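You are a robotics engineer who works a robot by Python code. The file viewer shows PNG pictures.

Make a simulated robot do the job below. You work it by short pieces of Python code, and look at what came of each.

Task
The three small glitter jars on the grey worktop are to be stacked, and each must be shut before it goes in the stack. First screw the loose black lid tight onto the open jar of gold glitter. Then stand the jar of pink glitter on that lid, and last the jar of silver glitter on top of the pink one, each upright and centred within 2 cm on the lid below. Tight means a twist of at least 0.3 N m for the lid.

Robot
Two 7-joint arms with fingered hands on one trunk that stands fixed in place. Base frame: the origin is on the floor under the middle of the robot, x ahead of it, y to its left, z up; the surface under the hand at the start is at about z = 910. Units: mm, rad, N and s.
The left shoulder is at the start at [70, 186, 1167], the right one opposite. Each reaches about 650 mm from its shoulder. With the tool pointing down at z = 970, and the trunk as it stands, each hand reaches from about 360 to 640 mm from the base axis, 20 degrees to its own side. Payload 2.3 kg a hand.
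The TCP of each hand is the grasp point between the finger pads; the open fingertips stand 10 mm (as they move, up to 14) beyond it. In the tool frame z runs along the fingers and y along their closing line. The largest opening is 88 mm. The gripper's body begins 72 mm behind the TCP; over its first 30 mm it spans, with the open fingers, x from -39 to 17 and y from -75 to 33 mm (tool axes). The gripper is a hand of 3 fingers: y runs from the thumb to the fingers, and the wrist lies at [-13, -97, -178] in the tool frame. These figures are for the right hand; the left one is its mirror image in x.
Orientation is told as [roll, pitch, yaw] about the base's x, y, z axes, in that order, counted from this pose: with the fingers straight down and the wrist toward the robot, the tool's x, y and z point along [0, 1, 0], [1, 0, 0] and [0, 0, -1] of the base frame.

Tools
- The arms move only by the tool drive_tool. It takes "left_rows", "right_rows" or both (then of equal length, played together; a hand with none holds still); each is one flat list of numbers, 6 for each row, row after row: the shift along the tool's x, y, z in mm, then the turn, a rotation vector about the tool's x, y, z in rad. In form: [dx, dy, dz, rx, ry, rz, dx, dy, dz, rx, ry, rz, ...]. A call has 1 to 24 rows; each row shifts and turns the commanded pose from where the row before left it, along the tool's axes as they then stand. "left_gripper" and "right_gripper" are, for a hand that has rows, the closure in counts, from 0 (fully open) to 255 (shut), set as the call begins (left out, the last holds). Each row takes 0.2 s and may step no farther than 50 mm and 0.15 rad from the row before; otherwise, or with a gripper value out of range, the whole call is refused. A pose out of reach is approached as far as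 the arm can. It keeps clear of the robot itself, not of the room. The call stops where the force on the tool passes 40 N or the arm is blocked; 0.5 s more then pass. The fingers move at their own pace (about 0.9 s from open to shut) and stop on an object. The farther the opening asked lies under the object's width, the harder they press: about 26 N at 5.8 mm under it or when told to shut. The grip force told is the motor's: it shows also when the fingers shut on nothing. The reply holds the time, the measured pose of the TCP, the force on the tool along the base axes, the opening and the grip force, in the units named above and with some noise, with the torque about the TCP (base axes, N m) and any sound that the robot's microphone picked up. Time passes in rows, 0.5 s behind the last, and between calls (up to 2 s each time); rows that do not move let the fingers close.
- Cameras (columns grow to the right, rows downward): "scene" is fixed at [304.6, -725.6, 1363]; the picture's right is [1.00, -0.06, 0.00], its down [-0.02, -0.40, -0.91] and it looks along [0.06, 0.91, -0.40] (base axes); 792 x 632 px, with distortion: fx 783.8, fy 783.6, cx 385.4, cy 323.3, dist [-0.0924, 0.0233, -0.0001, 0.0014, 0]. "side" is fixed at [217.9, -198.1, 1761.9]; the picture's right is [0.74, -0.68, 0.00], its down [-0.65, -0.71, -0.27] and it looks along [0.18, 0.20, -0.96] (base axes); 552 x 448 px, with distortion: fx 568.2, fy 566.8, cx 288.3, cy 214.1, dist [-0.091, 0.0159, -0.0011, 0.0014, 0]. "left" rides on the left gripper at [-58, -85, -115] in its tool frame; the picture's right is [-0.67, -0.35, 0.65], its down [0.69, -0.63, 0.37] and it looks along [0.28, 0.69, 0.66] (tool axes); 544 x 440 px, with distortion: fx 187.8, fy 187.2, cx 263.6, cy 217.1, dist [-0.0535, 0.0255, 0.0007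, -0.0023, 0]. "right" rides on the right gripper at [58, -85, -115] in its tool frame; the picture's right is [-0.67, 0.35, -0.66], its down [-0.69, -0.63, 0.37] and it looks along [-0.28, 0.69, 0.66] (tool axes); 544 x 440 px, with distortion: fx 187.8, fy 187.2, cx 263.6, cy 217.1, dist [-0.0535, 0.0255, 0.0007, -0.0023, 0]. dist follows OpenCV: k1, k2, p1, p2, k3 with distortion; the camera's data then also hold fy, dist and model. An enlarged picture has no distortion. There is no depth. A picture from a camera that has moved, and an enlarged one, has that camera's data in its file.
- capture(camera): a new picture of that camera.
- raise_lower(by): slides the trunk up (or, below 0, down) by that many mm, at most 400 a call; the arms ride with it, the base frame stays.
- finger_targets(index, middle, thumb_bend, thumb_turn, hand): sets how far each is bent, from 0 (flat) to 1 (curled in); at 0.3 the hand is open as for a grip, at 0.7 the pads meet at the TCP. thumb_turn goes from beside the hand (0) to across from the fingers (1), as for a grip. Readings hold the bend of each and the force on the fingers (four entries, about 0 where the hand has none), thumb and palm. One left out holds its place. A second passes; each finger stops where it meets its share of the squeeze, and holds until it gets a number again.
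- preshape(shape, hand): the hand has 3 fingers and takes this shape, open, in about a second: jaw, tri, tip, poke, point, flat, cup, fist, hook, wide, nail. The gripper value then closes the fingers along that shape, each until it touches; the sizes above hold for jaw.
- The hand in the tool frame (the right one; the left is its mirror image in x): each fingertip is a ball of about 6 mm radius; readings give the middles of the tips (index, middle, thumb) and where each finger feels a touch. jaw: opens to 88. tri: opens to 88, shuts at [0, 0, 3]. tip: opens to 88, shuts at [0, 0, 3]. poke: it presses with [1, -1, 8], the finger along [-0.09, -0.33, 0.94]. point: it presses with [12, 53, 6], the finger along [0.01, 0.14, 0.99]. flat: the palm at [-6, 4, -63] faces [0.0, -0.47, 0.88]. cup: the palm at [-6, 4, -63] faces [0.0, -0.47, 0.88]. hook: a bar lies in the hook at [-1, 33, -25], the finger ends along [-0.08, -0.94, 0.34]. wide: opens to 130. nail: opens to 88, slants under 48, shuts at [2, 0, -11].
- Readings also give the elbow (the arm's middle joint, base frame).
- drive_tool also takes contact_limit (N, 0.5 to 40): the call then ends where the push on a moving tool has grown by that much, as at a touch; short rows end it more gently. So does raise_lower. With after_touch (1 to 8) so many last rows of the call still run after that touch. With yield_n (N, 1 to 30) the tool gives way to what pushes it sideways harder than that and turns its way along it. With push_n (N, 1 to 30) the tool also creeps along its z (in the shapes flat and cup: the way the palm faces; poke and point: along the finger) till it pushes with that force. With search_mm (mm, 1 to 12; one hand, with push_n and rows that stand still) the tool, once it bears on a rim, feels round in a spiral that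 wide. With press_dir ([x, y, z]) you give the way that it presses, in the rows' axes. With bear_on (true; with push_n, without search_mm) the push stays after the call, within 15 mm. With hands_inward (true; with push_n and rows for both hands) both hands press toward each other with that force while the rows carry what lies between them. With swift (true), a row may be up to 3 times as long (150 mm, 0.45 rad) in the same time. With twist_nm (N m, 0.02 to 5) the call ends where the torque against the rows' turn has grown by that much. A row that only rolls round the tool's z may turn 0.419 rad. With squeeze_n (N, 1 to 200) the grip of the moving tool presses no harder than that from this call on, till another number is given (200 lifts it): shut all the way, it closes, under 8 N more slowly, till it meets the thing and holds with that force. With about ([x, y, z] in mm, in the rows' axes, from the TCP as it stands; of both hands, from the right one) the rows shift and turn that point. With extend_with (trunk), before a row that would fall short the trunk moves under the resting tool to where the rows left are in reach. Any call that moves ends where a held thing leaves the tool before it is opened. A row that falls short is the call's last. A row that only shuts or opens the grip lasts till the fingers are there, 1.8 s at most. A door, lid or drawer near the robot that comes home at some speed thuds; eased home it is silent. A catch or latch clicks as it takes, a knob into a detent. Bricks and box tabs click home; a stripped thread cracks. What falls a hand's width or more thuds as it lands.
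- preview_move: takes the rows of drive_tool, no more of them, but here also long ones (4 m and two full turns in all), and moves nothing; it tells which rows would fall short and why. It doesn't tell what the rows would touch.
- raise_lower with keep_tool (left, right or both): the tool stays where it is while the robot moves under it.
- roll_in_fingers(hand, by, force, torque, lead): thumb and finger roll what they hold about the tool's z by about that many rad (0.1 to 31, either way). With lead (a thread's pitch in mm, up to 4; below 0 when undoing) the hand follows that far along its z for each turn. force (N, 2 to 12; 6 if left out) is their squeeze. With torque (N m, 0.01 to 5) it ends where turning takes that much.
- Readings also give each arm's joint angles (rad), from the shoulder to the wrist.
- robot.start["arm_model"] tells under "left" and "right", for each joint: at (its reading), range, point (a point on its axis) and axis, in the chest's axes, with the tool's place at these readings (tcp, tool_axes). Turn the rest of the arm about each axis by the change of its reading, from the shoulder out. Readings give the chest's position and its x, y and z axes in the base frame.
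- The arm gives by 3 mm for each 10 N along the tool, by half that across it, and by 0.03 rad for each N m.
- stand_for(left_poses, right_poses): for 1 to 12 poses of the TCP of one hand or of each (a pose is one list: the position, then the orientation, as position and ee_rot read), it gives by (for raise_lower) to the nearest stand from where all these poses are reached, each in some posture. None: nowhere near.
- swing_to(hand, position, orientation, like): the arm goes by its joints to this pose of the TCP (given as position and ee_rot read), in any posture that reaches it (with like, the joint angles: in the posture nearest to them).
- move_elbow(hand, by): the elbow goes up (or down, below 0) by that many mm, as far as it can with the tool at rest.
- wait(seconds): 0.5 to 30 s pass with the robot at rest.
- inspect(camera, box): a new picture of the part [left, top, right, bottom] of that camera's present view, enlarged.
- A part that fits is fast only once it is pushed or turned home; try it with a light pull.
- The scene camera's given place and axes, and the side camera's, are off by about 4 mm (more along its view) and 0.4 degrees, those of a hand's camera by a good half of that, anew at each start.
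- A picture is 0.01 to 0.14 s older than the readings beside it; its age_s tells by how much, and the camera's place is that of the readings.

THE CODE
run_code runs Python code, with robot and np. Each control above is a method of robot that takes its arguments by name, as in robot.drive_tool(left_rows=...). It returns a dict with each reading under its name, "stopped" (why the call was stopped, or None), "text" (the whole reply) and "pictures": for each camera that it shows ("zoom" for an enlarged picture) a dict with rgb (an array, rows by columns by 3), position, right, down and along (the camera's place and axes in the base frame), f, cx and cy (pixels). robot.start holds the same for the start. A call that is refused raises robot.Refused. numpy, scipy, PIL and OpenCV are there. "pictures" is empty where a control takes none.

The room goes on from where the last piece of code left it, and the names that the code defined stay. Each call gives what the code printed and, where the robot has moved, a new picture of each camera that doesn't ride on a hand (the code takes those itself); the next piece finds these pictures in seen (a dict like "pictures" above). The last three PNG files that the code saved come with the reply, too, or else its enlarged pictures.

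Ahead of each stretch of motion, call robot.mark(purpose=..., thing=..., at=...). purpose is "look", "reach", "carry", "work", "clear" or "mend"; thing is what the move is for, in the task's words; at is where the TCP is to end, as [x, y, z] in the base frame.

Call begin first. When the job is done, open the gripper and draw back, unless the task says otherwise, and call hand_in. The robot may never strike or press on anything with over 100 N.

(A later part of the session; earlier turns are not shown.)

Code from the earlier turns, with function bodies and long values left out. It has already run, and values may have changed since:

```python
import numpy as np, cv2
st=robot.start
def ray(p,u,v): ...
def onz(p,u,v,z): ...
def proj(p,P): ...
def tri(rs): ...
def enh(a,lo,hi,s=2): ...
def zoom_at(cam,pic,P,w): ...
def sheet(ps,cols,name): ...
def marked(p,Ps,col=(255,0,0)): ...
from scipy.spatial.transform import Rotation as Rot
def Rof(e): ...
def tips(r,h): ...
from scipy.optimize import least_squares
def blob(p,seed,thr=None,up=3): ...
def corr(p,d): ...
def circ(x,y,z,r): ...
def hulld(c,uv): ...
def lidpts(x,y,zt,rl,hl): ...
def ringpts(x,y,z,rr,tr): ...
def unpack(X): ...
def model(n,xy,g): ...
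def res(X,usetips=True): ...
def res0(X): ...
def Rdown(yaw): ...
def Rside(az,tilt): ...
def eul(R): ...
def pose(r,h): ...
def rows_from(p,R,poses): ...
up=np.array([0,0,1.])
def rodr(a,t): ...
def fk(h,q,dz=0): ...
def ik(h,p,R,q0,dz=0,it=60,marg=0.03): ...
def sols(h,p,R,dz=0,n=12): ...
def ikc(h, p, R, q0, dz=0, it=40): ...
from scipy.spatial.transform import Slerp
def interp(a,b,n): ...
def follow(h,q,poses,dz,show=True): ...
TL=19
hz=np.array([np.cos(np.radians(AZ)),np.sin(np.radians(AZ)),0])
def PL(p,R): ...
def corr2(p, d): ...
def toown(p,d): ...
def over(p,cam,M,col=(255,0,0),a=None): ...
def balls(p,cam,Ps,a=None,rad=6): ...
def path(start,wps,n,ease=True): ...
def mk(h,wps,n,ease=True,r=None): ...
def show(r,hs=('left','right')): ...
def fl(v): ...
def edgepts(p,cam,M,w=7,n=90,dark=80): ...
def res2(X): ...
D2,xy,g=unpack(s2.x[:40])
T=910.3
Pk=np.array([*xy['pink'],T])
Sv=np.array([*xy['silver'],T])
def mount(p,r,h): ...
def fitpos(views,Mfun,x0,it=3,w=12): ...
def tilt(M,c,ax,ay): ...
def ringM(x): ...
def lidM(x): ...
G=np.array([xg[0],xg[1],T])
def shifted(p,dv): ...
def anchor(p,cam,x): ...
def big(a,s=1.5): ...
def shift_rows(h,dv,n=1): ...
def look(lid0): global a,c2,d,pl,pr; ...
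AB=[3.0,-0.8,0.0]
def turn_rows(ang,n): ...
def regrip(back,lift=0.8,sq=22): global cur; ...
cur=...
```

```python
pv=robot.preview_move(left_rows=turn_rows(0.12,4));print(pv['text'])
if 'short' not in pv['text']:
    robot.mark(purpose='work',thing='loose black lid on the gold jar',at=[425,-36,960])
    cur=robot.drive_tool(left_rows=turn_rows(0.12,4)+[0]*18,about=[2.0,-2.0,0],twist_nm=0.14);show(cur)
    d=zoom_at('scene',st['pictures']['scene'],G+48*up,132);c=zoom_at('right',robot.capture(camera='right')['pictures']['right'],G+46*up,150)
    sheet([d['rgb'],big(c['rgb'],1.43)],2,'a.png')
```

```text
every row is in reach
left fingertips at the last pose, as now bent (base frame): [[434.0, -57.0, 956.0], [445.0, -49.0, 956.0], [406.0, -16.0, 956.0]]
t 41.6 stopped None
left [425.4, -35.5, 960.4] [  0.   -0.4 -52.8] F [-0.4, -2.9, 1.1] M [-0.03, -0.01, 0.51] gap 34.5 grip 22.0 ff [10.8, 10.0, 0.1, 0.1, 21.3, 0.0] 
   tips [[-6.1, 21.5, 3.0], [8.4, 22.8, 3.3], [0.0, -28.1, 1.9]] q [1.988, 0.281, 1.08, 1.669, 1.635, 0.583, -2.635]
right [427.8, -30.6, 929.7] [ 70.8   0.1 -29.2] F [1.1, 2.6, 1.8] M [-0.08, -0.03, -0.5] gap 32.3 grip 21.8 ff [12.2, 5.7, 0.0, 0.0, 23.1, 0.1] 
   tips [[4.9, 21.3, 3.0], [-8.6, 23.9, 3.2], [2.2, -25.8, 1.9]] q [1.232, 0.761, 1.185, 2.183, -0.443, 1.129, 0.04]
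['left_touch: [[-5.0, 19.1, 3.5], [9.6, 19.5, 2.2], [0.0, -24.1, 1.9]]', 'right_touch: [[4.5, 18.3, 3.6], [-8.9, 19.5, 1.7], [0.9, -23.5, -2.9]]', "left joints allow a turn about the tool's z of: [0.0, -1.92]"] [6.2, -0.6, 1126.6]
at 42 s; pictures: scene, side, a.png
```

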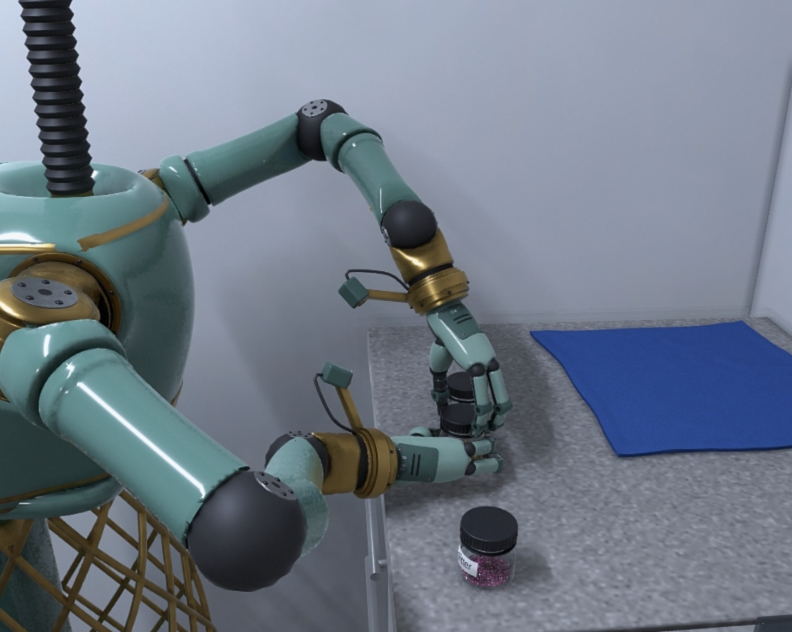

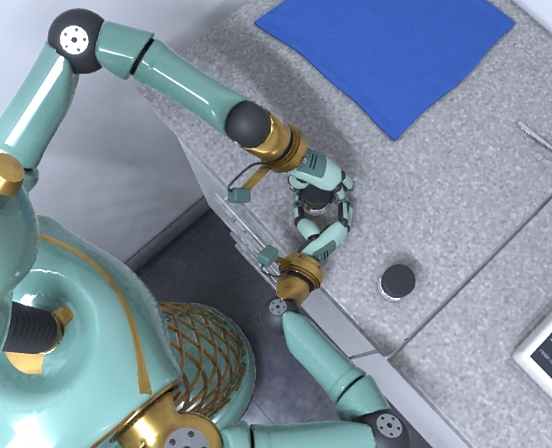

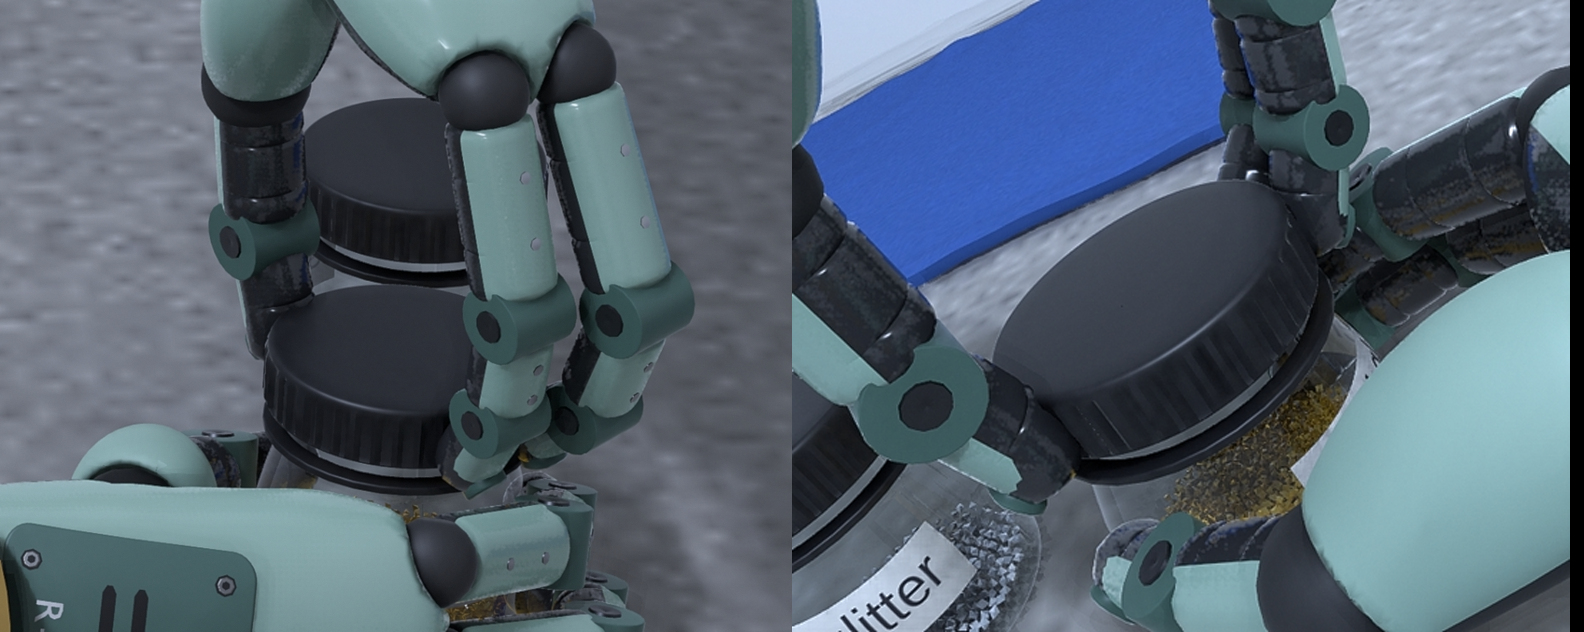

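```python
P,R=pose(cur,'left');YS=-25;RSv=Rdown(YS)
SH=Sv+80*up-RSv@np.array([2,-0.8,0])
lr=[0]*6+mk('left',[(P+26*up,R),(SH,RSv)],8)
pv=robot.preview_move(left_rows=lr);print(pv['text'])
if 'short' not in pv['text']:
    robot.mark(purpose='clear',thing='black lid on the gold jar',at=fl(SH))
    cur=robot.drive_tool(left_rows=lr,left_gripper=70);show(cur)
P,R=pose(cur,'right')
for az in(62,55):
    Rp=Rside(az,TL);hp=np.array([np.cos(np.radians(az)),np.sin(np.radians(az)),0])
    wps=[(G+75*up-18*hz,R),((G+Pk)/2+90*up-10*hz,Rside((az+62)/2,TL)),(Pk+78*up-10*hp,Rp),(Pk+21*up,Rp)]
    q=follow('right',cur['right_joint angles'],path((P,R),wps,10),-40)
    print(robot.preview_move(right_rows=mk('right',wps,16))['text'])
```

```text
left max step 18.9 0.124
every row is in reach
left fingertips at the last pose, as now bent (base frame): [[457.0, 21.0, 986.0], [464.0, 34.0, 986.0], [414.0, 48.0, 987.0]]
t 44.7 stopped None
left [439.7, 36.6, 989.6] [  0.1  -0.2 -26. ] F [-0.2, -0.2, 0.8] M [-0.07, -0.03, -0.02] gap 63.9 grip 0.0 ff [0.0, 0.1, 0.0, 0.1, 0.1, 0.0] 
   tips [[-5.1, 38.7, 2.9], [8.9, 38.0, 3.6], [-0.3, -38.7, 2.9]] q [2.211, 0.419, 0.949, 1.862, 1.45, 0.717, -2.058]
right [427.9, -30.9, 929.6] [ 70.7   0.2 -28.2] F [-0.8, 0.0, 2.1] M [0.04, 0.0, 0.0] gap 31.5 grip 21.8 ff [12.3, 6.8, 0.1, 0.0, 18.7, 0.0] 
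   tips [[4.4, 21.2, 4.0], [-9.3, 24.0, 3.1], [0.2, -24.9, 2.1]] q [1.237, 0.773, 1.182, 2.183, -0.45, 1.101, 0.045]
['right_touch: [[4.7, 17.6, 3.1], [-9.5, 20.8, 3.2], [-1.7, -22.4, 0.3]]', "left joints allow a turn about the tool's z of: [0.349, -2.094]"] [6.1, -0.7, 1126.6]
[423. -34. 952.] [ 1.3   0.82  1.2   2.26 -0.37  1.1   0.  ] 0.0 0.0 elb [ 234. -337. 1073.] wr [ 257. -139.  999.]
[418. -46. 982.] [ 1.4   0.91  1.21  2.37 -0.26  1.09 -0.05] 0.0 0.0 elb [ 224. -353. 1092.] wr [ 251. -152. 1029.]
[418. -69. 993.] [ 1.45  1.04  1.2   2.41 -0.25  0.99 -0.07] 0.0 0.0 elb [ 203. -372. 1102.] wr [ 251. -175. 1040.]
[ 418. -106.  999.] [ 1.5   1.24  1.19  2.41 -0.26  0.79 -0.07] 0.0 0.0 elb [ 165. -394. 1111.] wr [ 252. -212. 1045.]
[ 418. -142. 1000.] [ 1.52  1.41  1.18  2.37 -0.3   0.58 -0.06] 0.0 0.0 elb [ 128. -407. 1115.] wr [ 252. -249. 1046.]
[ 417. -185.  997.] [ 1.53  1.56  1.18  2.28 -0.42  0.35  0.02] 0.0 0.0 elb [  93. -414. 1117.] wr [ 251. -292. 1043.]
[ 416. -216.  991.] [ 1.57  1.64  1.13  2.19 -0.72  0.2   0.31] 0.0 0.0 elb [  75. -415. 1117.] wr [ 249. -323. 1037.]
[ 416. -218.  974.] [ 1.61  1.6   1.01  2.14 -1.01  0.25  0.57] 0.0 0.0 elb [  82. -415. 1115.] wr [ 250. -325. 1020.]
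[ 419. -214.  947.] [ 1.56  1.51  0.92  2.08 -1.19  0.38  0.74] 0.0 0.0 elb [ 102. -412. 1112.] wr [ 252. -321.  993.]
[ 420. -210.  931.] [ 1.52  1.44  0.89  2.04 -1.23  0.47  0.78] 0.0 0.0 elb [ 116. -410. 1110.] wr [ 254. -317.  977.]
right max step 25.6 0.003
every row is in reach
right fingertips at the last pose, as now bent (base frame): [[442.0, -215.0, 935.0], [442.0, -222.0, 922.0], [400.0, -197.0, 931.0]]
[423. -34. 952.] [ 1.3   0.82  1.2   2.26 -0.37  1.1   0.  ] 0.0 0.0 elb [ 234. -337. 1073.] wr [ 257. -139.  999.]
[418. -46. 982.] [ 1.4   0.91  1.21  2.37 -0.26  1.09 -0.05] 0.0 0.0 elb [ 224. -353. 1092.] wr [ 251. -152. 1029.]
[418. -68. 993.] [ 1.45  1.03  1.21  2.41 -0.24  1.01 -0.07] 0.0 0.0 elb [ 204. -371. 1102.] wr [ 250. -173. 1040.]
[ 418. -105.  999.] [ 1.49  1.21  1.19  2.44 -0.26  0.88 -0.07] 0.0 0.0 elb [ 170. -392. 1109.] wr [ 248. -205. 1045.]
[ 418. -142. 1000.] [ 1.5   1.38  1.18  2.42 -0.28  0.73 -0.07] 0.0 0.0 elb [ 135. -406. 1113.] wr [ 245. -237. 1046.]
[ 416. -185.  997.] [ 1.51  1.54  1.17  2.37 -0.35  0.55 -0.03] 0.0 0.0 elb [  97. -413. 1116.] wr [ 240. -275. 1043.]
[ 415. -216.  991.] [ 1.5   1.64  1.16  2.3  -0.47  0.43  0.07] 0.0 0.0 elb [  76. -415. 1117.] wr [ 237. -302. 1037.]
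[ 416. -218.  974.] [ 1.49  1.6   1.1   2.26 -0.66  0.45  0.23] 0.0 0.0 elb [  83. -415. 1115.] wr [ 237. -303. 1020.]
[ 418. -214.  947.] [ 1.44  1.5   1.02  2.18 -0.86  0.55  0.41] 0.0 0.0 elb [ 103. -412. 1110.] wr [ 240. -300.  993.]
[ 420. -210.  931.] [ 1.39  1.44  0.99  2.14 -0.92  0.61  0.48] 0.0 0.0 elb [ 117. -409. 1105.] wr [ 242. -296.  977.]
right max step 25.6 0.018
every row is in reach
right fingertips at the last pose, as now bent (base frame): [[441.0, -218.0, 935.0], [440.0, -224.0, 922.0], [402.0, -195.0, 931.0]]
at 45 s; pictures: scene, side
```

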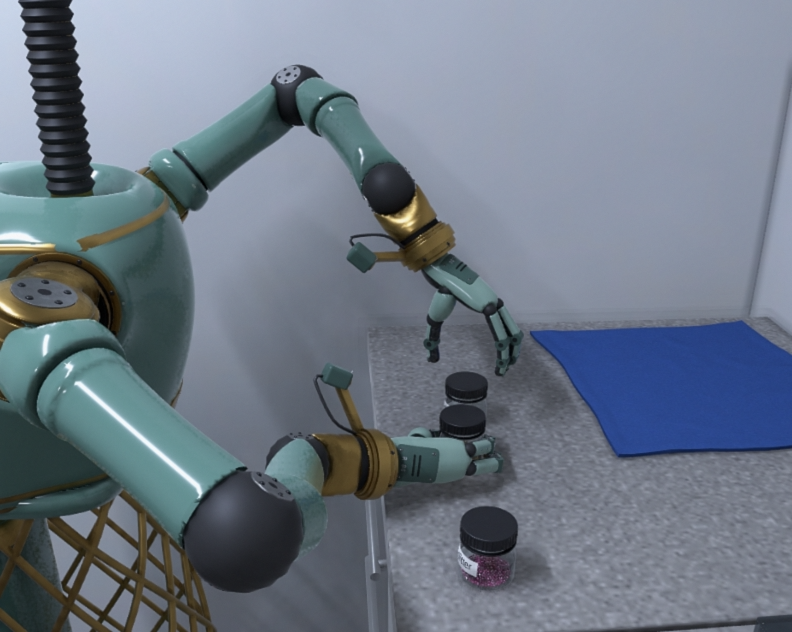

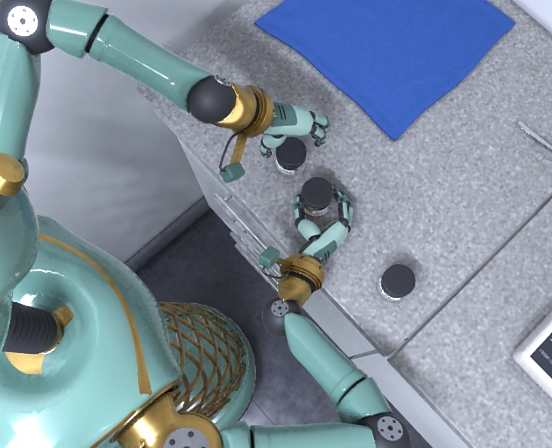

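```python
AZP=57;Rp=Rside(AZP,TL);hp=np.array([np.cos(np.radians(AZP)),np.sin(np.radians(AZP)),0])
P,R=pose(cur,'right')
PT=Pk+22.5*up+1*hp
wps=[(G+76*up-12*hz,R),((G+Pk)/2+94*up-4*hz,Rside(59.5,TL)),(Pk+84*up+[0,6,0],Rp),(PT,Rp)]
rr=[0]*12+mk('right',wps,15)
pv=robot.preview_move(right_rows=rr);print(pv['text'])
if 'short' not in pv['text']:
    robot.mark(purpose='reach',thing='jar of pink glitter',at=fl(PT))
    cur=robot.drive_tool(right_rows=rr,right_gripper=25);show(cur,['right']);print(PT)
    pr=robot.capture(camera='right')['pictures']['right']
    c=zoom_at('right',pr,Pk+35*up,170);d=zoom_at('scene',st['pictures']['scene'],Pk+35*up,190);e=zoom_at('side',st['pictures']['side'],Pk+30*up,120)
    dg=zoom_at('scene',st['pictures']['scene'],G+35*up,132);eg=zoom_at('side',st['pictures']['side'],G+40*up,92)
    def jarM(x): return np.vstack([lidpts(x[0],x[1],x[2],g[1],g[2]),ringpts(x[0],x[1],x[2]-14.75,g[3],g[5])])
    xG=fitpos([(dg,'scene'),(eg,'side')],jarM,[425.5,-32.5,964.3],w=14);print('gold',xG)
    sheet([over(dg,'scene',jarM(xG)),balls(d,'scene',tips(cur,'right'),over(d,'scene',model('pink',xy,g))),balls(c,'right',tips(cur,'right'),over(c,'right',model('pink',xy,g))),balls(e,'side',tips(cur,'right'),over(e,'side',model('pink',xy,g)))],2,'a.png')
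```

```text
right max step 26.2 0.015
every row is in reach
right fingertips at the last pose, as now bent (base frame): [[442.0, -216.0, 936.0], [441.0, -223.0, 924.0], [402.0, -195.0, 932.0]]
t 49.7 stopped None
right [421.1, -208.1, 933.0] [ 71.2   0.  -33.3] F [-0.9, -0.5, -0.2] M [0.03, 0.02, -0.02] gap 80.6 grip 0.1 ff [0.0, 0.0, 0.0, 0.0, 0.1, 0.0] 
   tips [[5.7, 41.7, 4.2], [-9.2, 44.7, 4.3], [0.6, -47.7, 2.4]] q [1.398, 1.452, 0.997, 2.136, -0.974, 0.579, 0.515]
["right joints allow a turn about the tool's z of: [0.349, -5.585]"] [4.7, -2.9, 1126.6]
[ 420.75 -209.09  932.8 ]
n [87, 73] mad 0.06
gold [424.28 -34.4  964.38]
at 50 s; pictures: scene, side, a.png
```

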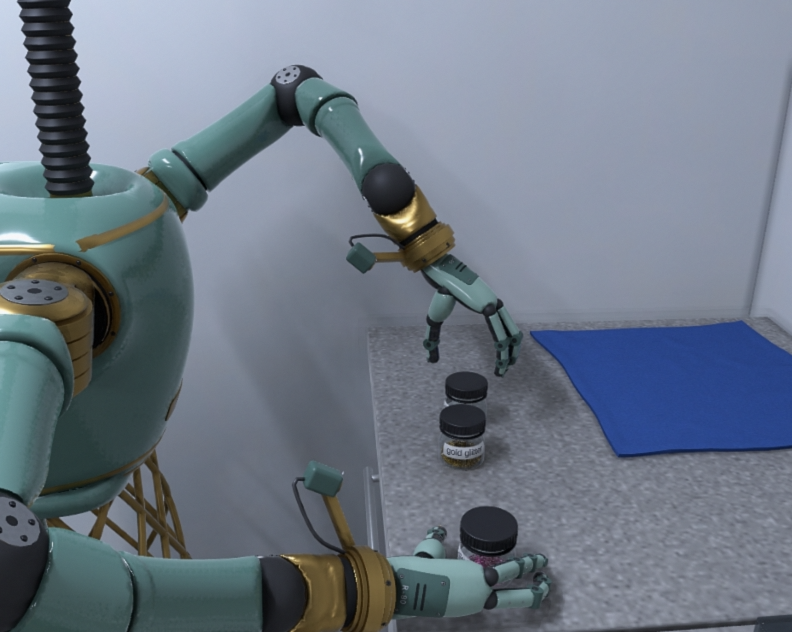

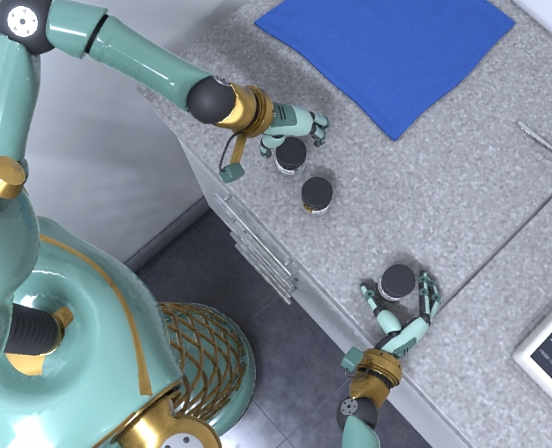

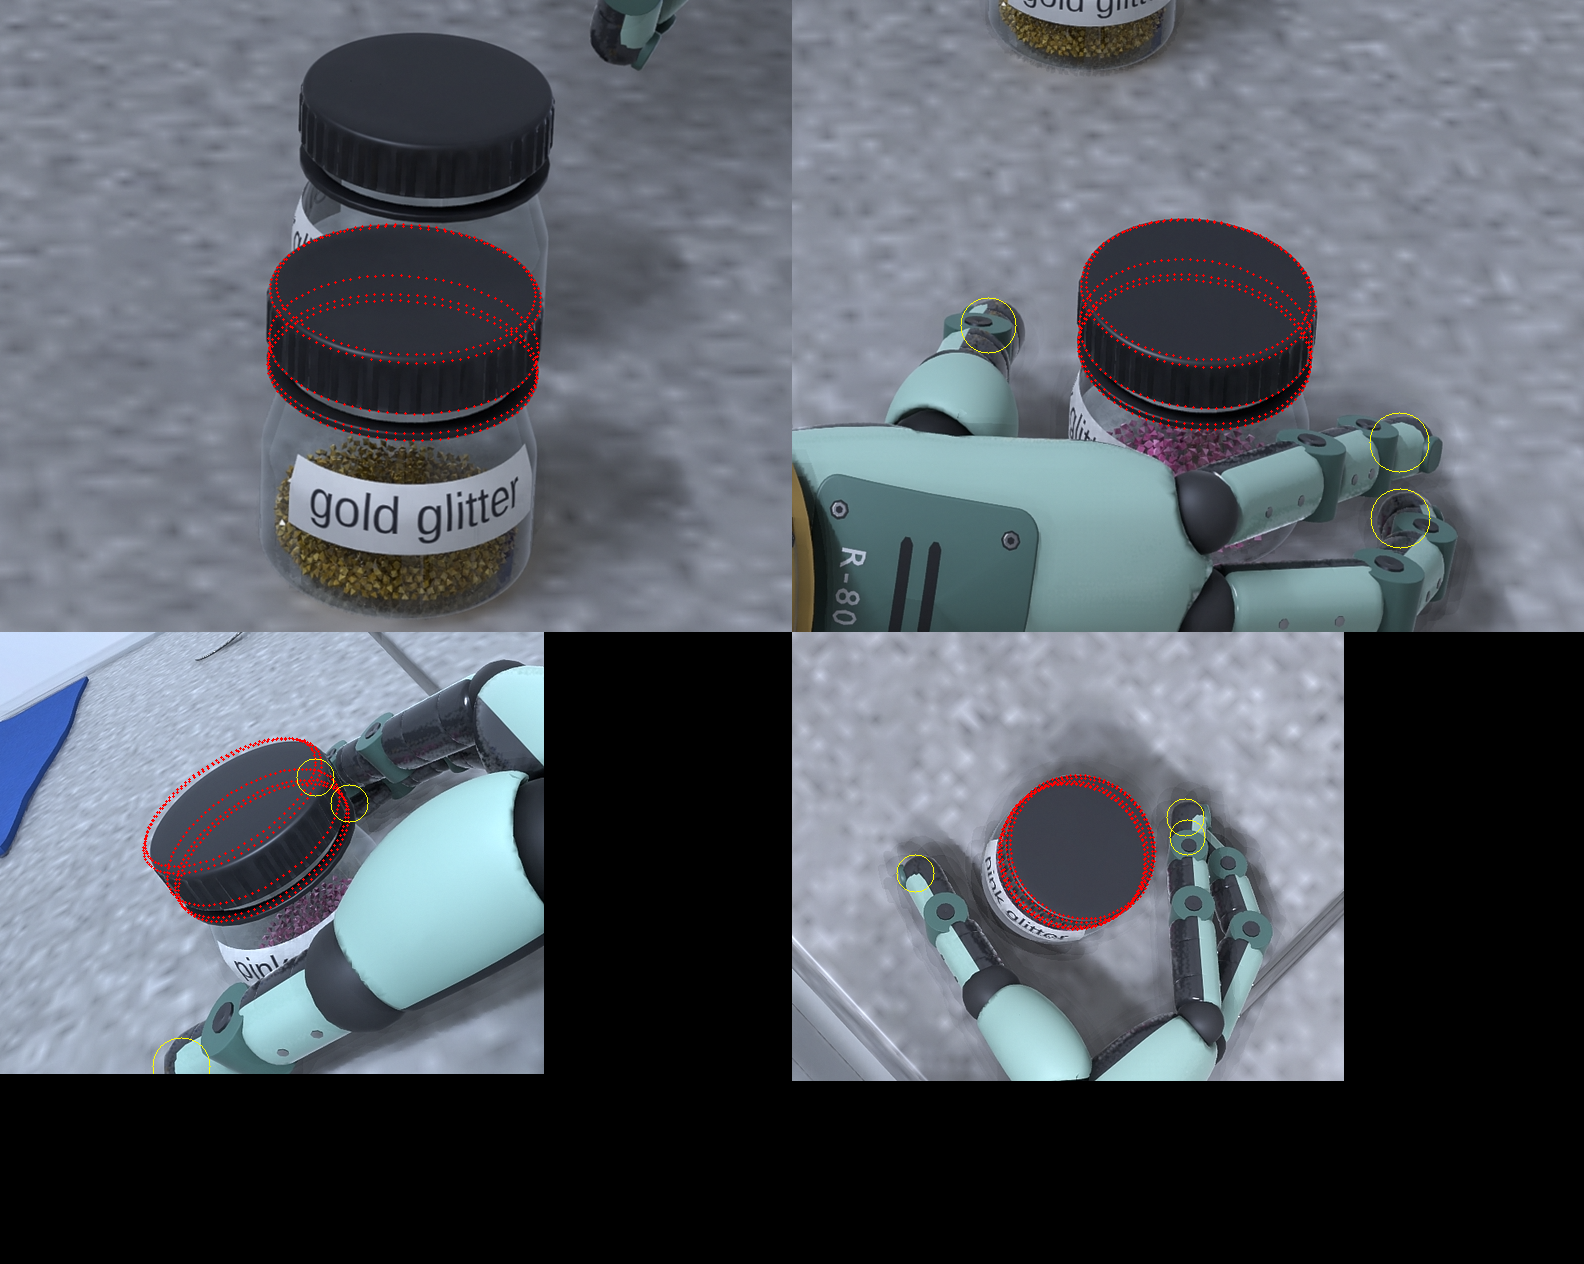

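```python
G=np.array([xG[0],xG[1],T])
robot.mark(purpose='reach',thing='jar of pink glitter',at=[420.5,-209,930])
cur=robot.drive_tool(right_rows=shift_rows('right',np.array([0,0,-3.])-1*hp)+[0]*30,right_gripper=255,squeeze_n=12);show(cur,['right'])
d=zoom_at('scene',st['pictures']['scene'],Pk+40*up,150);e=zoom_at('side',st['pictures']['side'],Pk+40*up,92)
def jarT(x): return tilt(jarM(x),np.array(x[:3]),x[3]*0.01,x[4]*0.01)
xP=fitpos([(d,'scene'),(e,'side')],jarT,[*xy['pink'],964.3,0,0],w=14);print('pink',xP)
sheet([over(d,'scene',jarT(xP)),over(e,'side',jarT(xP))],2,'a.png')
```

```text
t 51.4 stopped None
right [421.3, -209.7, 930.1] [ 71.2   0.  -33.3] F [-1.5, -0.1, 0.9] M [0.02, -0.01, 0.01] gap 54.4 grip 6.2 ff [0.0, 1.5, 0.0, 0.0, 1.4, 0.1] 
   tips [[4.9, 47.5, 2.9], [-8.6, 27.1, 4.9], [0.2, -27.8, 3.1]] q [1.391, 1.447, 0.993, 2.126, -0.993, 0.585, 0.534]
['right_touch: [-, [-10.3, 22.7, 5.3], [-1.6, -22.6, 1.9]]', "right joints allow a turn about the tool's z of: [0.349, -5.585]"] [4.7, -3.0, 1126.6]
n [84, 74] mad 0.07
pink [ 420.23 -210.12  964.5     0.86    0.6 ]
at 51 s; pictures: scene, side, a.png
```

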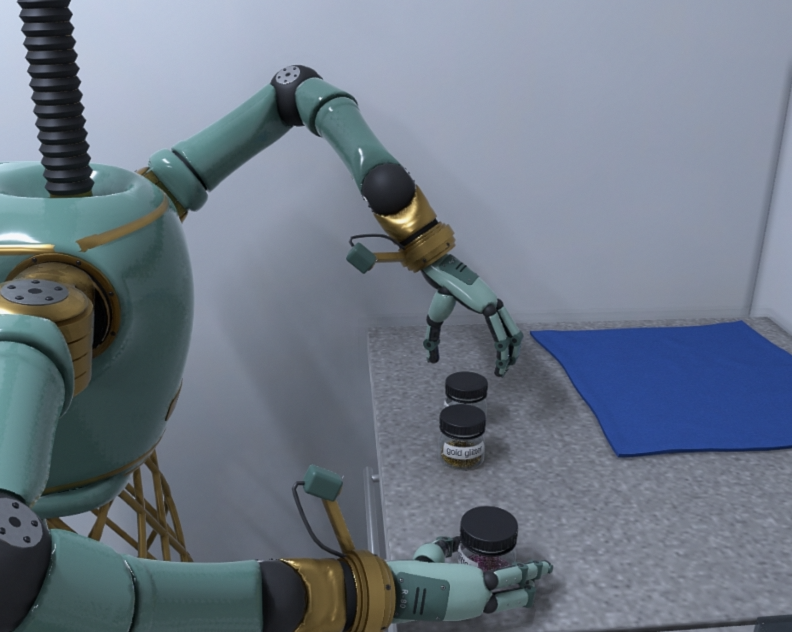

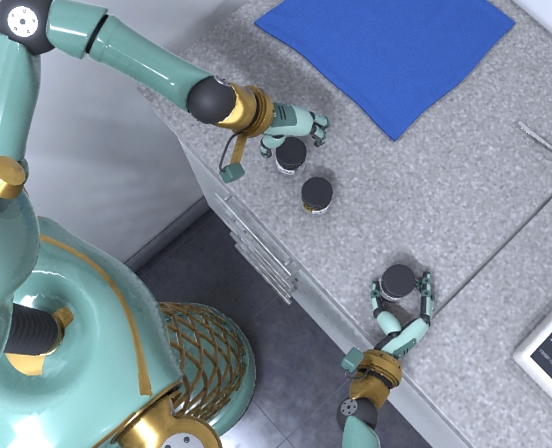

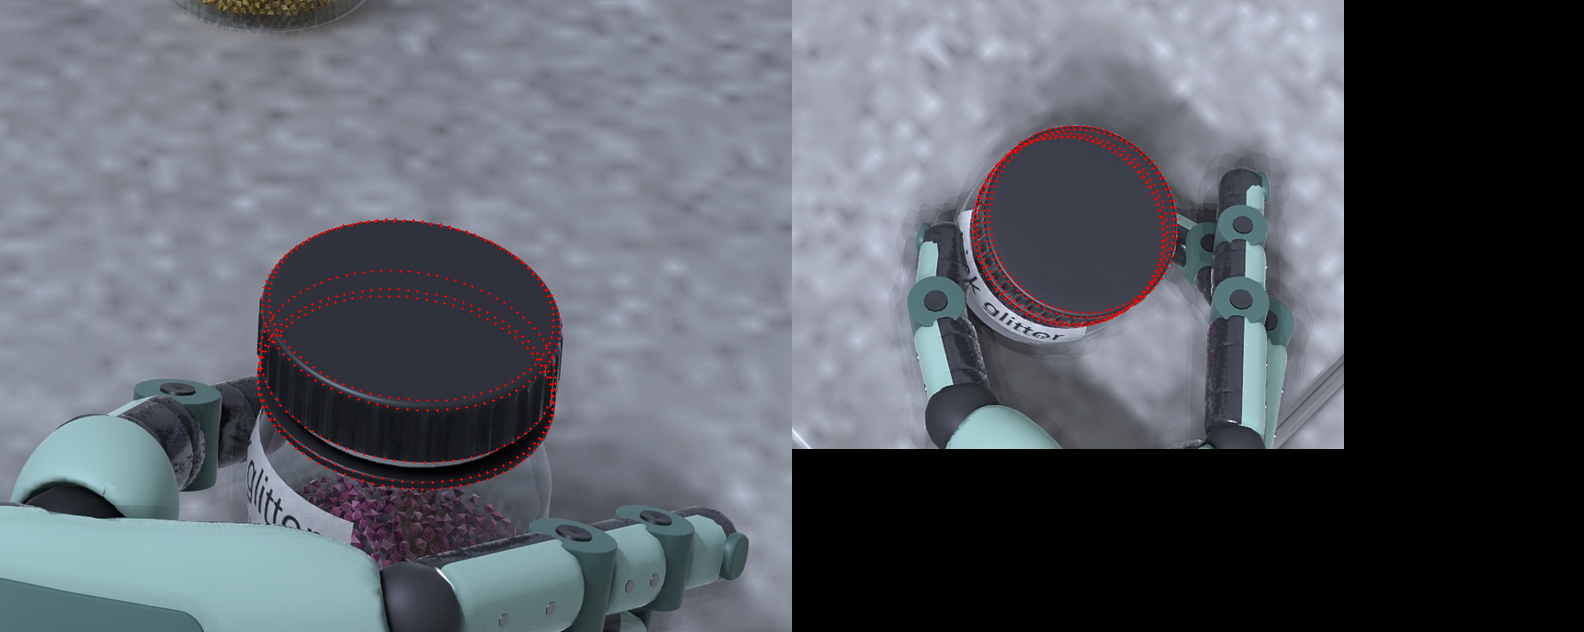

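```python
print(cur['text'])
cur=robot.drive_tool(right_rows=[0]*12,right_gripper=255);show(cur,['right']);print(cur['right_bend'])
```

```text
t: 51.4
left_position: [439.7, 36.6, 989.3]
left_ee_rot: [0.005, -0.003, -0.454]
left_ft_force: [-0.2, 0.4, -0.3]
left_mean force: [0.15, -0.1, -0.18]
left_torque: [0.0, 0.0, 0.0]
left_finger_gap: 63.9
left_grip_force: 0.0
left_shape: jaw
left_bend: [0.41, 0.41, 0.41, 0.99]
left_finger forces: [0.0, 0.0, 0.0, 0.1, 0.0, 0.0]
left_fingertips: [[-5.1, 38.7, 2.9], [8.9, 38.0, 3.6], [-0.3, -38.7, 2.9]]
left_joint angles: [2.21, 0.422, 0.948, 1.861, 1.452, 0.714, -2.065]
left_elbow: [252.0, 261.3, 1244.0]
right_position: [421.3, -209.7, 930.1]
right_ee_rot: [1.242, 0.0, -0.581]
right_ft_force: [-1.5, -0.1, 0.9]
right_mean force: [-0.04, -0.06, -0.09]
right_torque: [0.02, -0.01, 0.01]
right_finger_gap: 54.4
right_grip_force: 6.2
right_shape: jaw
right_bend: [0.32, 0.51, 0.48, 1.0]
right_finger forces: [0.0, 1.5, 0.0, 0.0, 1.4, 0.1]
right_fingertips: [[4.9, 47.5, 2.9], [-8.6, 27.1, 4.9], [0.2, -27.8, 3.1]]
right_touch: [-, [-10.3, 22.7, 5.3], [-1.6, -22.6, 1.9]]
right_joint angles: [1.391, 1.447, 0.993, 2.126, -0.993, 0.585, 0.534]
right_elbow: [114.3, -412.9, 1107.3]
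right joints allow a turn about the tool's z of: [0.349, -5.585]
trunk travel left (down, up): [-685.0, 155.0]
chest position: [4.7, -3.0, 1126.6]
chest axes: [[1.0, 0.0, -0.0042], [0.0, 1.0, 0.0018], [0.0042, -0.0018, 1.0]]
t 52.2 stopped None
right [421.1, -209.8, 930.2] [ 71.2   0.  -33.3] F [-0.7, 0.4, 0.3] M [0.03, -0.03, -0.02] gap 47.5 grip 11.9 ff [0.1, 8.0, 0.0, 0.1, 8.5, 0.0] 
   tips [[5.4, 32.0, 4.9], [-9.0, 28.9, 4.1], [0.9, -22.2, 2.0]] q [1.391, 1.447, 0.995, 2.124, -0.993, 0.583, 0.536]
['right_touch: [-, [-9.4, 25.4, 5.6], [-0.1, -19.0, 1.7]]', "right joints allow a turn about the tool's z of: [0.349, -5.585]"] [4.3, -2.8, 1126.6]
[0.44, 0.49, 0.54, 1.0]
at 52 s; pictures: scene, side
```

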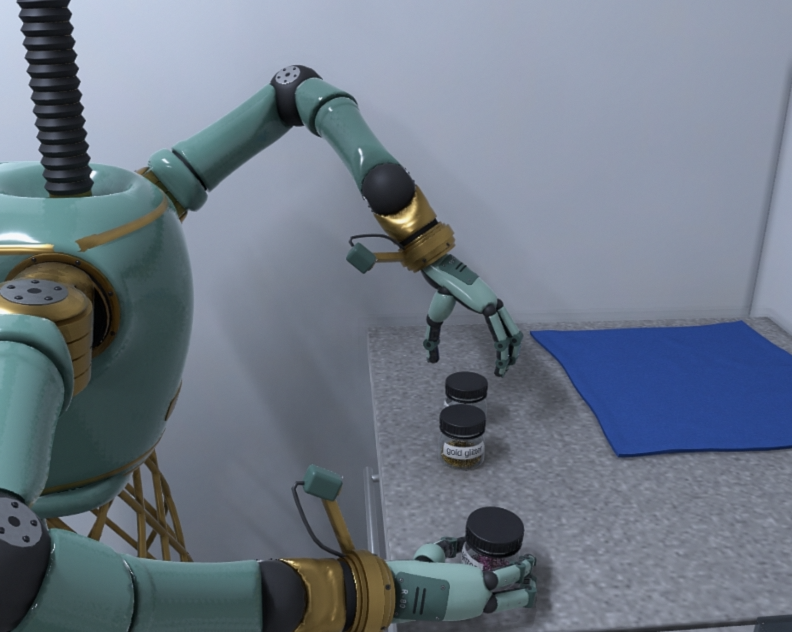

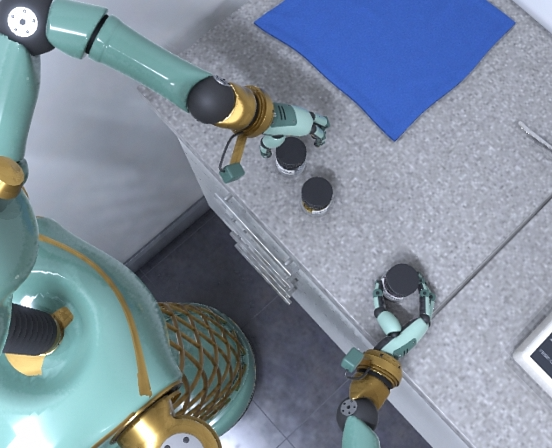

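```python
cur=robot.wait(seconds=1.0);show(cur,['right']);print(cur['right_bend'])
d=zoom_at('scene',st['pictures']['scene'],Pk+40*up,150);e=zoom_at('side',st['pictures']['side'],Pk+40*up,92)
pr=robot.capture(camera='right')['pictures']['right'];c=zoom_at('right',pr,Pk+35*up,170)
def topc(p,cam,seed,thr):
    cc=blob(p,seed,thr=thr);return cc[np.linspace(0,len(cc)-1,150).astype(int)]
def fitblob(views,Mfun,x0):
    def f(x):
        out=[]
        for p,cam,cc in views:
            q=corr2(p,D2[cam]);M=Mfun(x);sc=np.dot(M.mean(0)-q['position'],q['along'])/q['f'];out.append(hulld(cc,proj(q,M))*sc)
        return np.concatenate(out)
    s=least_squares(f,np.array(x0,float),loss='soft_l1',f_scale=0.5);return least_squares(f,s.x,loss='cauchy',f_scale=0.3).x
x0=fitblob([(d,'scene',topc(d,'scene',(420,300),80)),(e,'side',topc(e,'side',(300,210),95))],jarT,[423,-211,965,0,0]);print(x0)
xP=fitpos([(d,'scene'),(e,'side')],jarT,x0,w=8);print('pink',xP)
sheet([over(d,'scene',jarT(xP)),over(e,'side',jarT(xP)),big(c['rgb'],1.43)],2,'a.png')
```

```text
t 53.2 stopped None
right [421.1, -209.7, 930.4] [ 71.2   0.  -33.3] F [0.0, 0.5, 2.5] M [-0.05, -0.04, -0.01] gap 47.0 grip 11.8 ff [0.0, 8.6, 0.0, 0.0, 8.6, 0.1] 
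   tips [[5.4, 32.0, 4.9], [-10.0, 29.3, 3.3], [2.2, -23.2, 2.4]] q [1.391, 1.447, 0.995, 2.124, -0.991, 0.585, 0.532]
['right_touch: [-, [-9.3, 25.0, 4.9], [0.8, -19.4, 2.0]]'] [4.3, -2.9, 1126.6]
[0.45, 0.49, 0.53, 1.0]
[ 426.17 -216.09  961.02   35.08    5.57]
n [85, 59] mad 0.08
pink [ 425.02 -213.52  965.42    3.85    5.59]
at 53 s; pictures: scene, side, a.png
```

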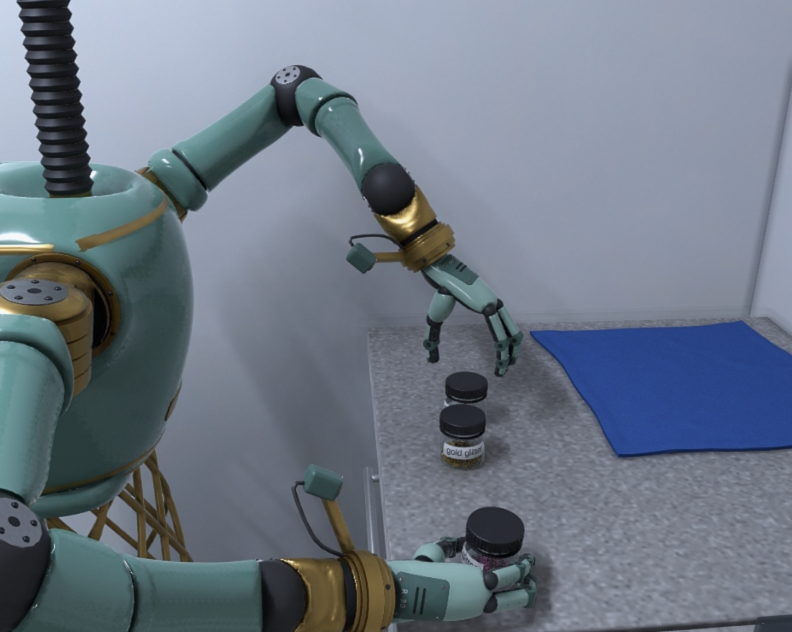

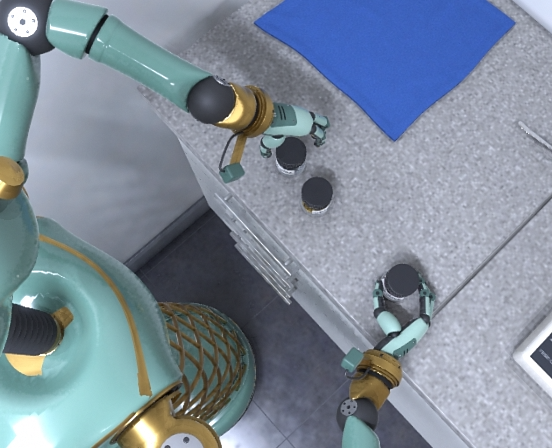

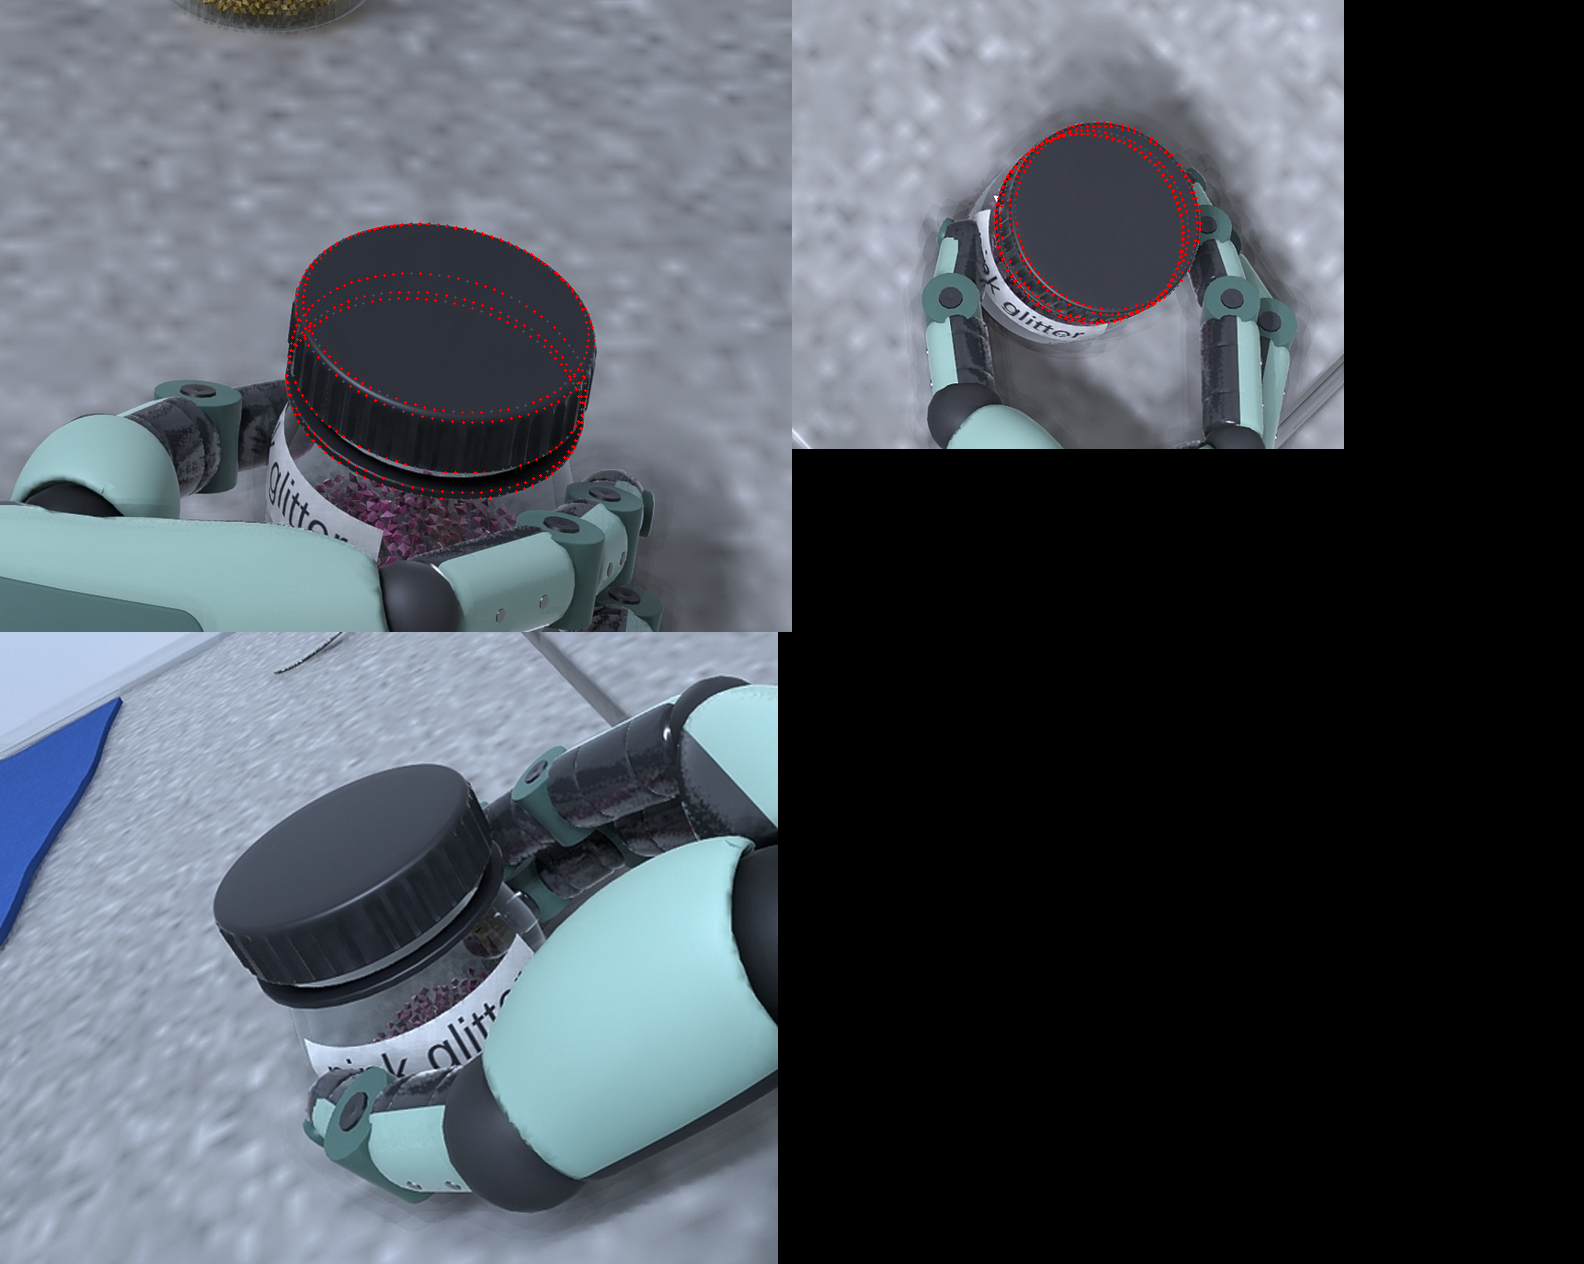

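```python
robot.mark(purpose='mend',thing='jar of pink glitter',at=[421,-209.7,930])
cur=robot.drive_tool(right_rows=[0]*24,right_gripper=255,squeeze_n=20);show(cur,['right']);print(cur['right_bend'])
d=zoom_at('scene',st['pictures']['scene'],Pk+40*up,150);e=zoom_at('side',st['pictures']['side'],Pk+40*up,92)
xP=fitpos([(d,'scene'),(e,'side')],jarT,xP,w=16,it=4);print('pink',xP)
sheet([over(d,'scene',jarT(xP)),over(e,'side',jarT(xP))],2,'a.png')
```

```text
t 54.1 stopped None
right [421.0, -209.6, 930.6] [ 71.2   0.  -33.3] F [-1.1, 0.6, 1.7] M [-0.03, -0.01, 0.02] gap 44.9 grip 19.8 ff [3.4, 13.1, 0.0, 0.0, 17.1, 0.0] 
   tips [[5.3, 27.9, 4.7], [-10.0, 29.3, 3.3], [1.4, -21.4, 2.5]] q [1.391, 1.447, 0.995, 2.124, -0.993, 0.583, 0.534]
['right_touch: [[5.2, 25.4, 0.8], [-10.3, 25.7, 5.5], [0.3, -19.0, 1.7]]', "right joints allow a turn about the tool's z of: [0.349, -5.585]"] [4.7, -2.5, 1126.9]
[0.48, 0.49, 0.55, 1.0]
n [83, 68] mad 0.07
pink [ 424.9  -213.57  965.3     3.74    5.  ]
at 54 s; pictures: scene, side, a.png
```

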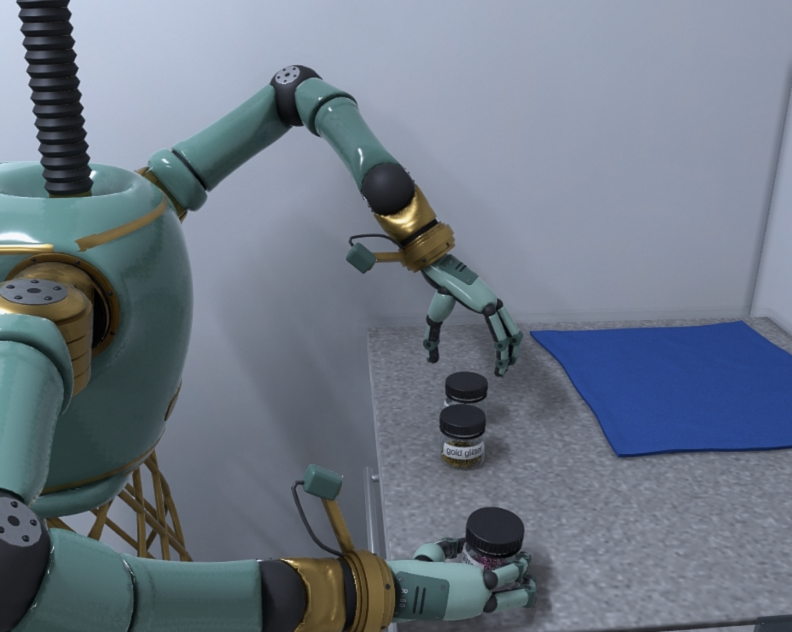

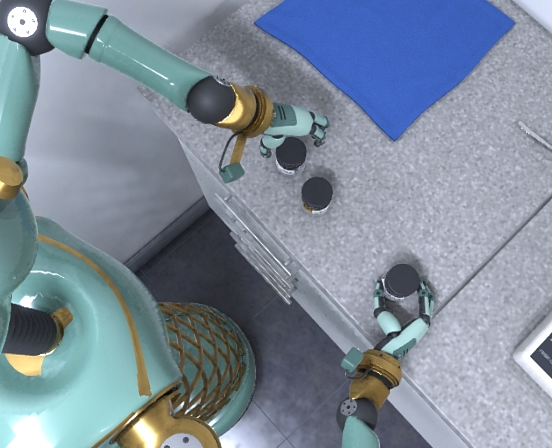

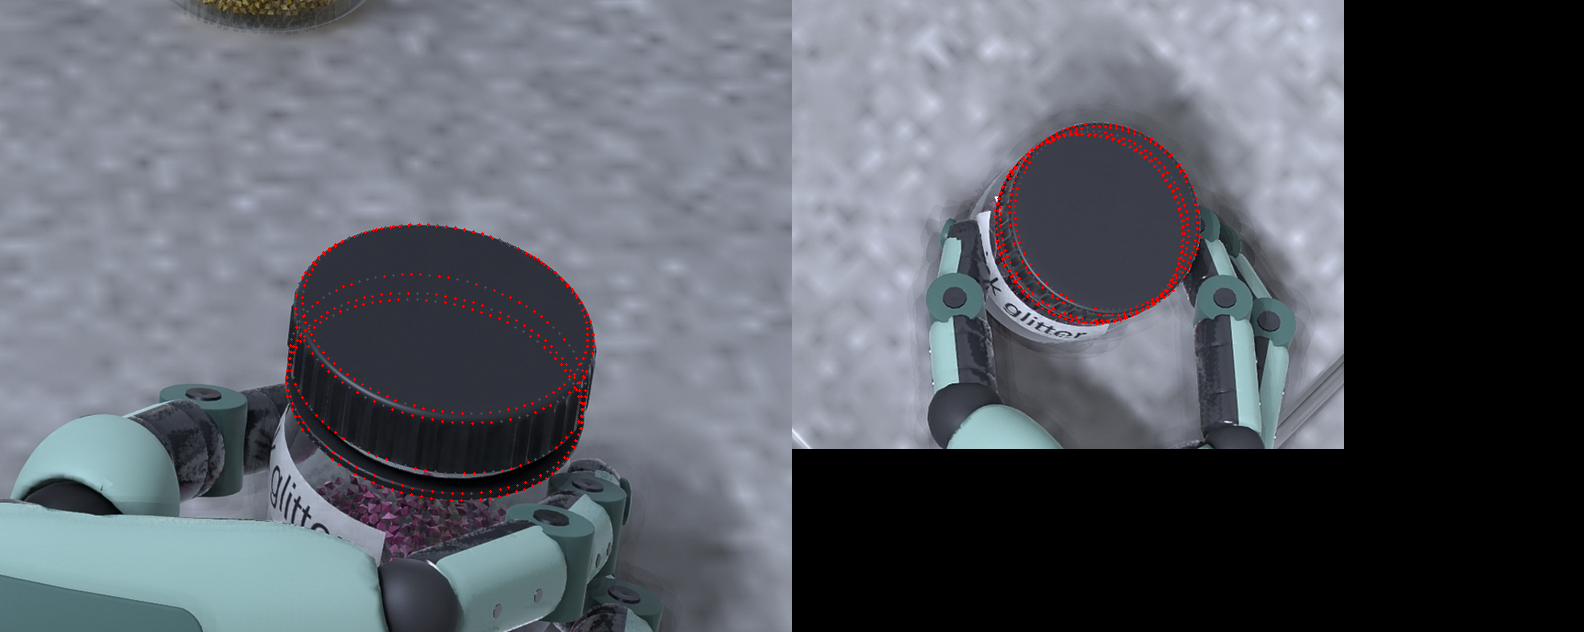

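```python
P,R=pose(cur,'right')
tl=np.array([0.033,0.046,0]);axis=Rot.from_rotvec(tl).apply([0,0,1]);bot=xP[:3]-53.8*axis
boff=R.T@(bot-P)
R2=Rot.from_rotvec([0,0,np.radians(3)]).as_matrix()@Rot.from_rotvec(-tl).as_matrix()@R
HP=G+(54+12)*up-R2@boff;print(bot,HP)
Rm=Slerp([0,1],Rot.from_matrix([R,R2]))
wps=[(P+[0,3,35],Rm(0.15).as_matrix()),((P+HP)/2*[1,1,0]+(HP[2]+6)*up,Rm(0.6).as_matrix()),(HP,R2)]
rr=mk('right',wps,13)
for p_,_ in path((P,R),wps,13): print(p_.round(),end=' ')
pv=robot.preview_move(right_rows=rr);print(pv['text'])
if 'short' not in pv['text']:
    robot.mark(purpose='carry',thing='jar of pink glitter',at=fl(HP))
    cur=robot.drive_tool(right_rows=rr);show(cur,['right'])
    d=zoom_at('scene',st['pictures']['scene'],G+85*up,170);e=zoom_at('side',st['pictures']['side'],G+100*up,92)
    xP=fitpos([(d,'scene'),(e,'side')],jarT,[G[0],G[1],T+120,0,0],w=18,it=4);print('pink',xP)
    sheet([over(d,'scene',np.vstack([jarT(xP),jarM(xG)])),over(e,'side',jarT(xP))],2,'a.png')
```

```text
[ 422.43 -211.8   911.59] [421.83 -31.7  995.14]
right max step 22.9 0.007
[ 421. -209.  943.] [ 421. -207.  961.] [ 421. -202.  973.] [ 421. -189.  983.] [ 421. -169.  992.] [ 421. -147.  998.] [ 421. -126. 1001.] [ 421. -108. 1001.] [ 422.  -89. 1001.] [ 422.  -71. 1000.] [422. -52. 998.] [422. -38. 996.] [422. -32. 995.] every row is in reach
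right fingertips at the last pose, as now bent (base frame): [[448.0, -41.0, 999.0], [446.0, -47.0, 985.0], [402.0, -19.0, 993.0]]
t 57.2 stopped None
right [420.0, -31.5, 994.9] [ 71.1  -3.4 -30. ] F [-0.5, 0.0, -0.9] M [-0.02, -0.01, 0.03] gap 31.9 grip 19.2 ff [3.0, 13.3, 0.0, 0.1, 16.3, 0.0] 
   tips [[5.0, 26.8, 4.8], [-9.0, 28.8, 4.1], [-0.7, -23.3, 2.2]] q [1.447, 0.792, 1.182, 2.4, -0.262, 1.272, -0.056]
['right_touch: [[4.1, 24.0, 1.3], [-7.6, 26.0, 5.1], [-0.9, -19.0, 1.8]]', "right joints allow a turn about the tool's z of: [4.887, -5.585]"] [5.3, -1.9, 1127.4]
n [57, 73] mad 0.07
pink [ 419.21  -34.92 1028.34    3.59   -7.27]
at 57 s; pictures: scene, side, a.png
```

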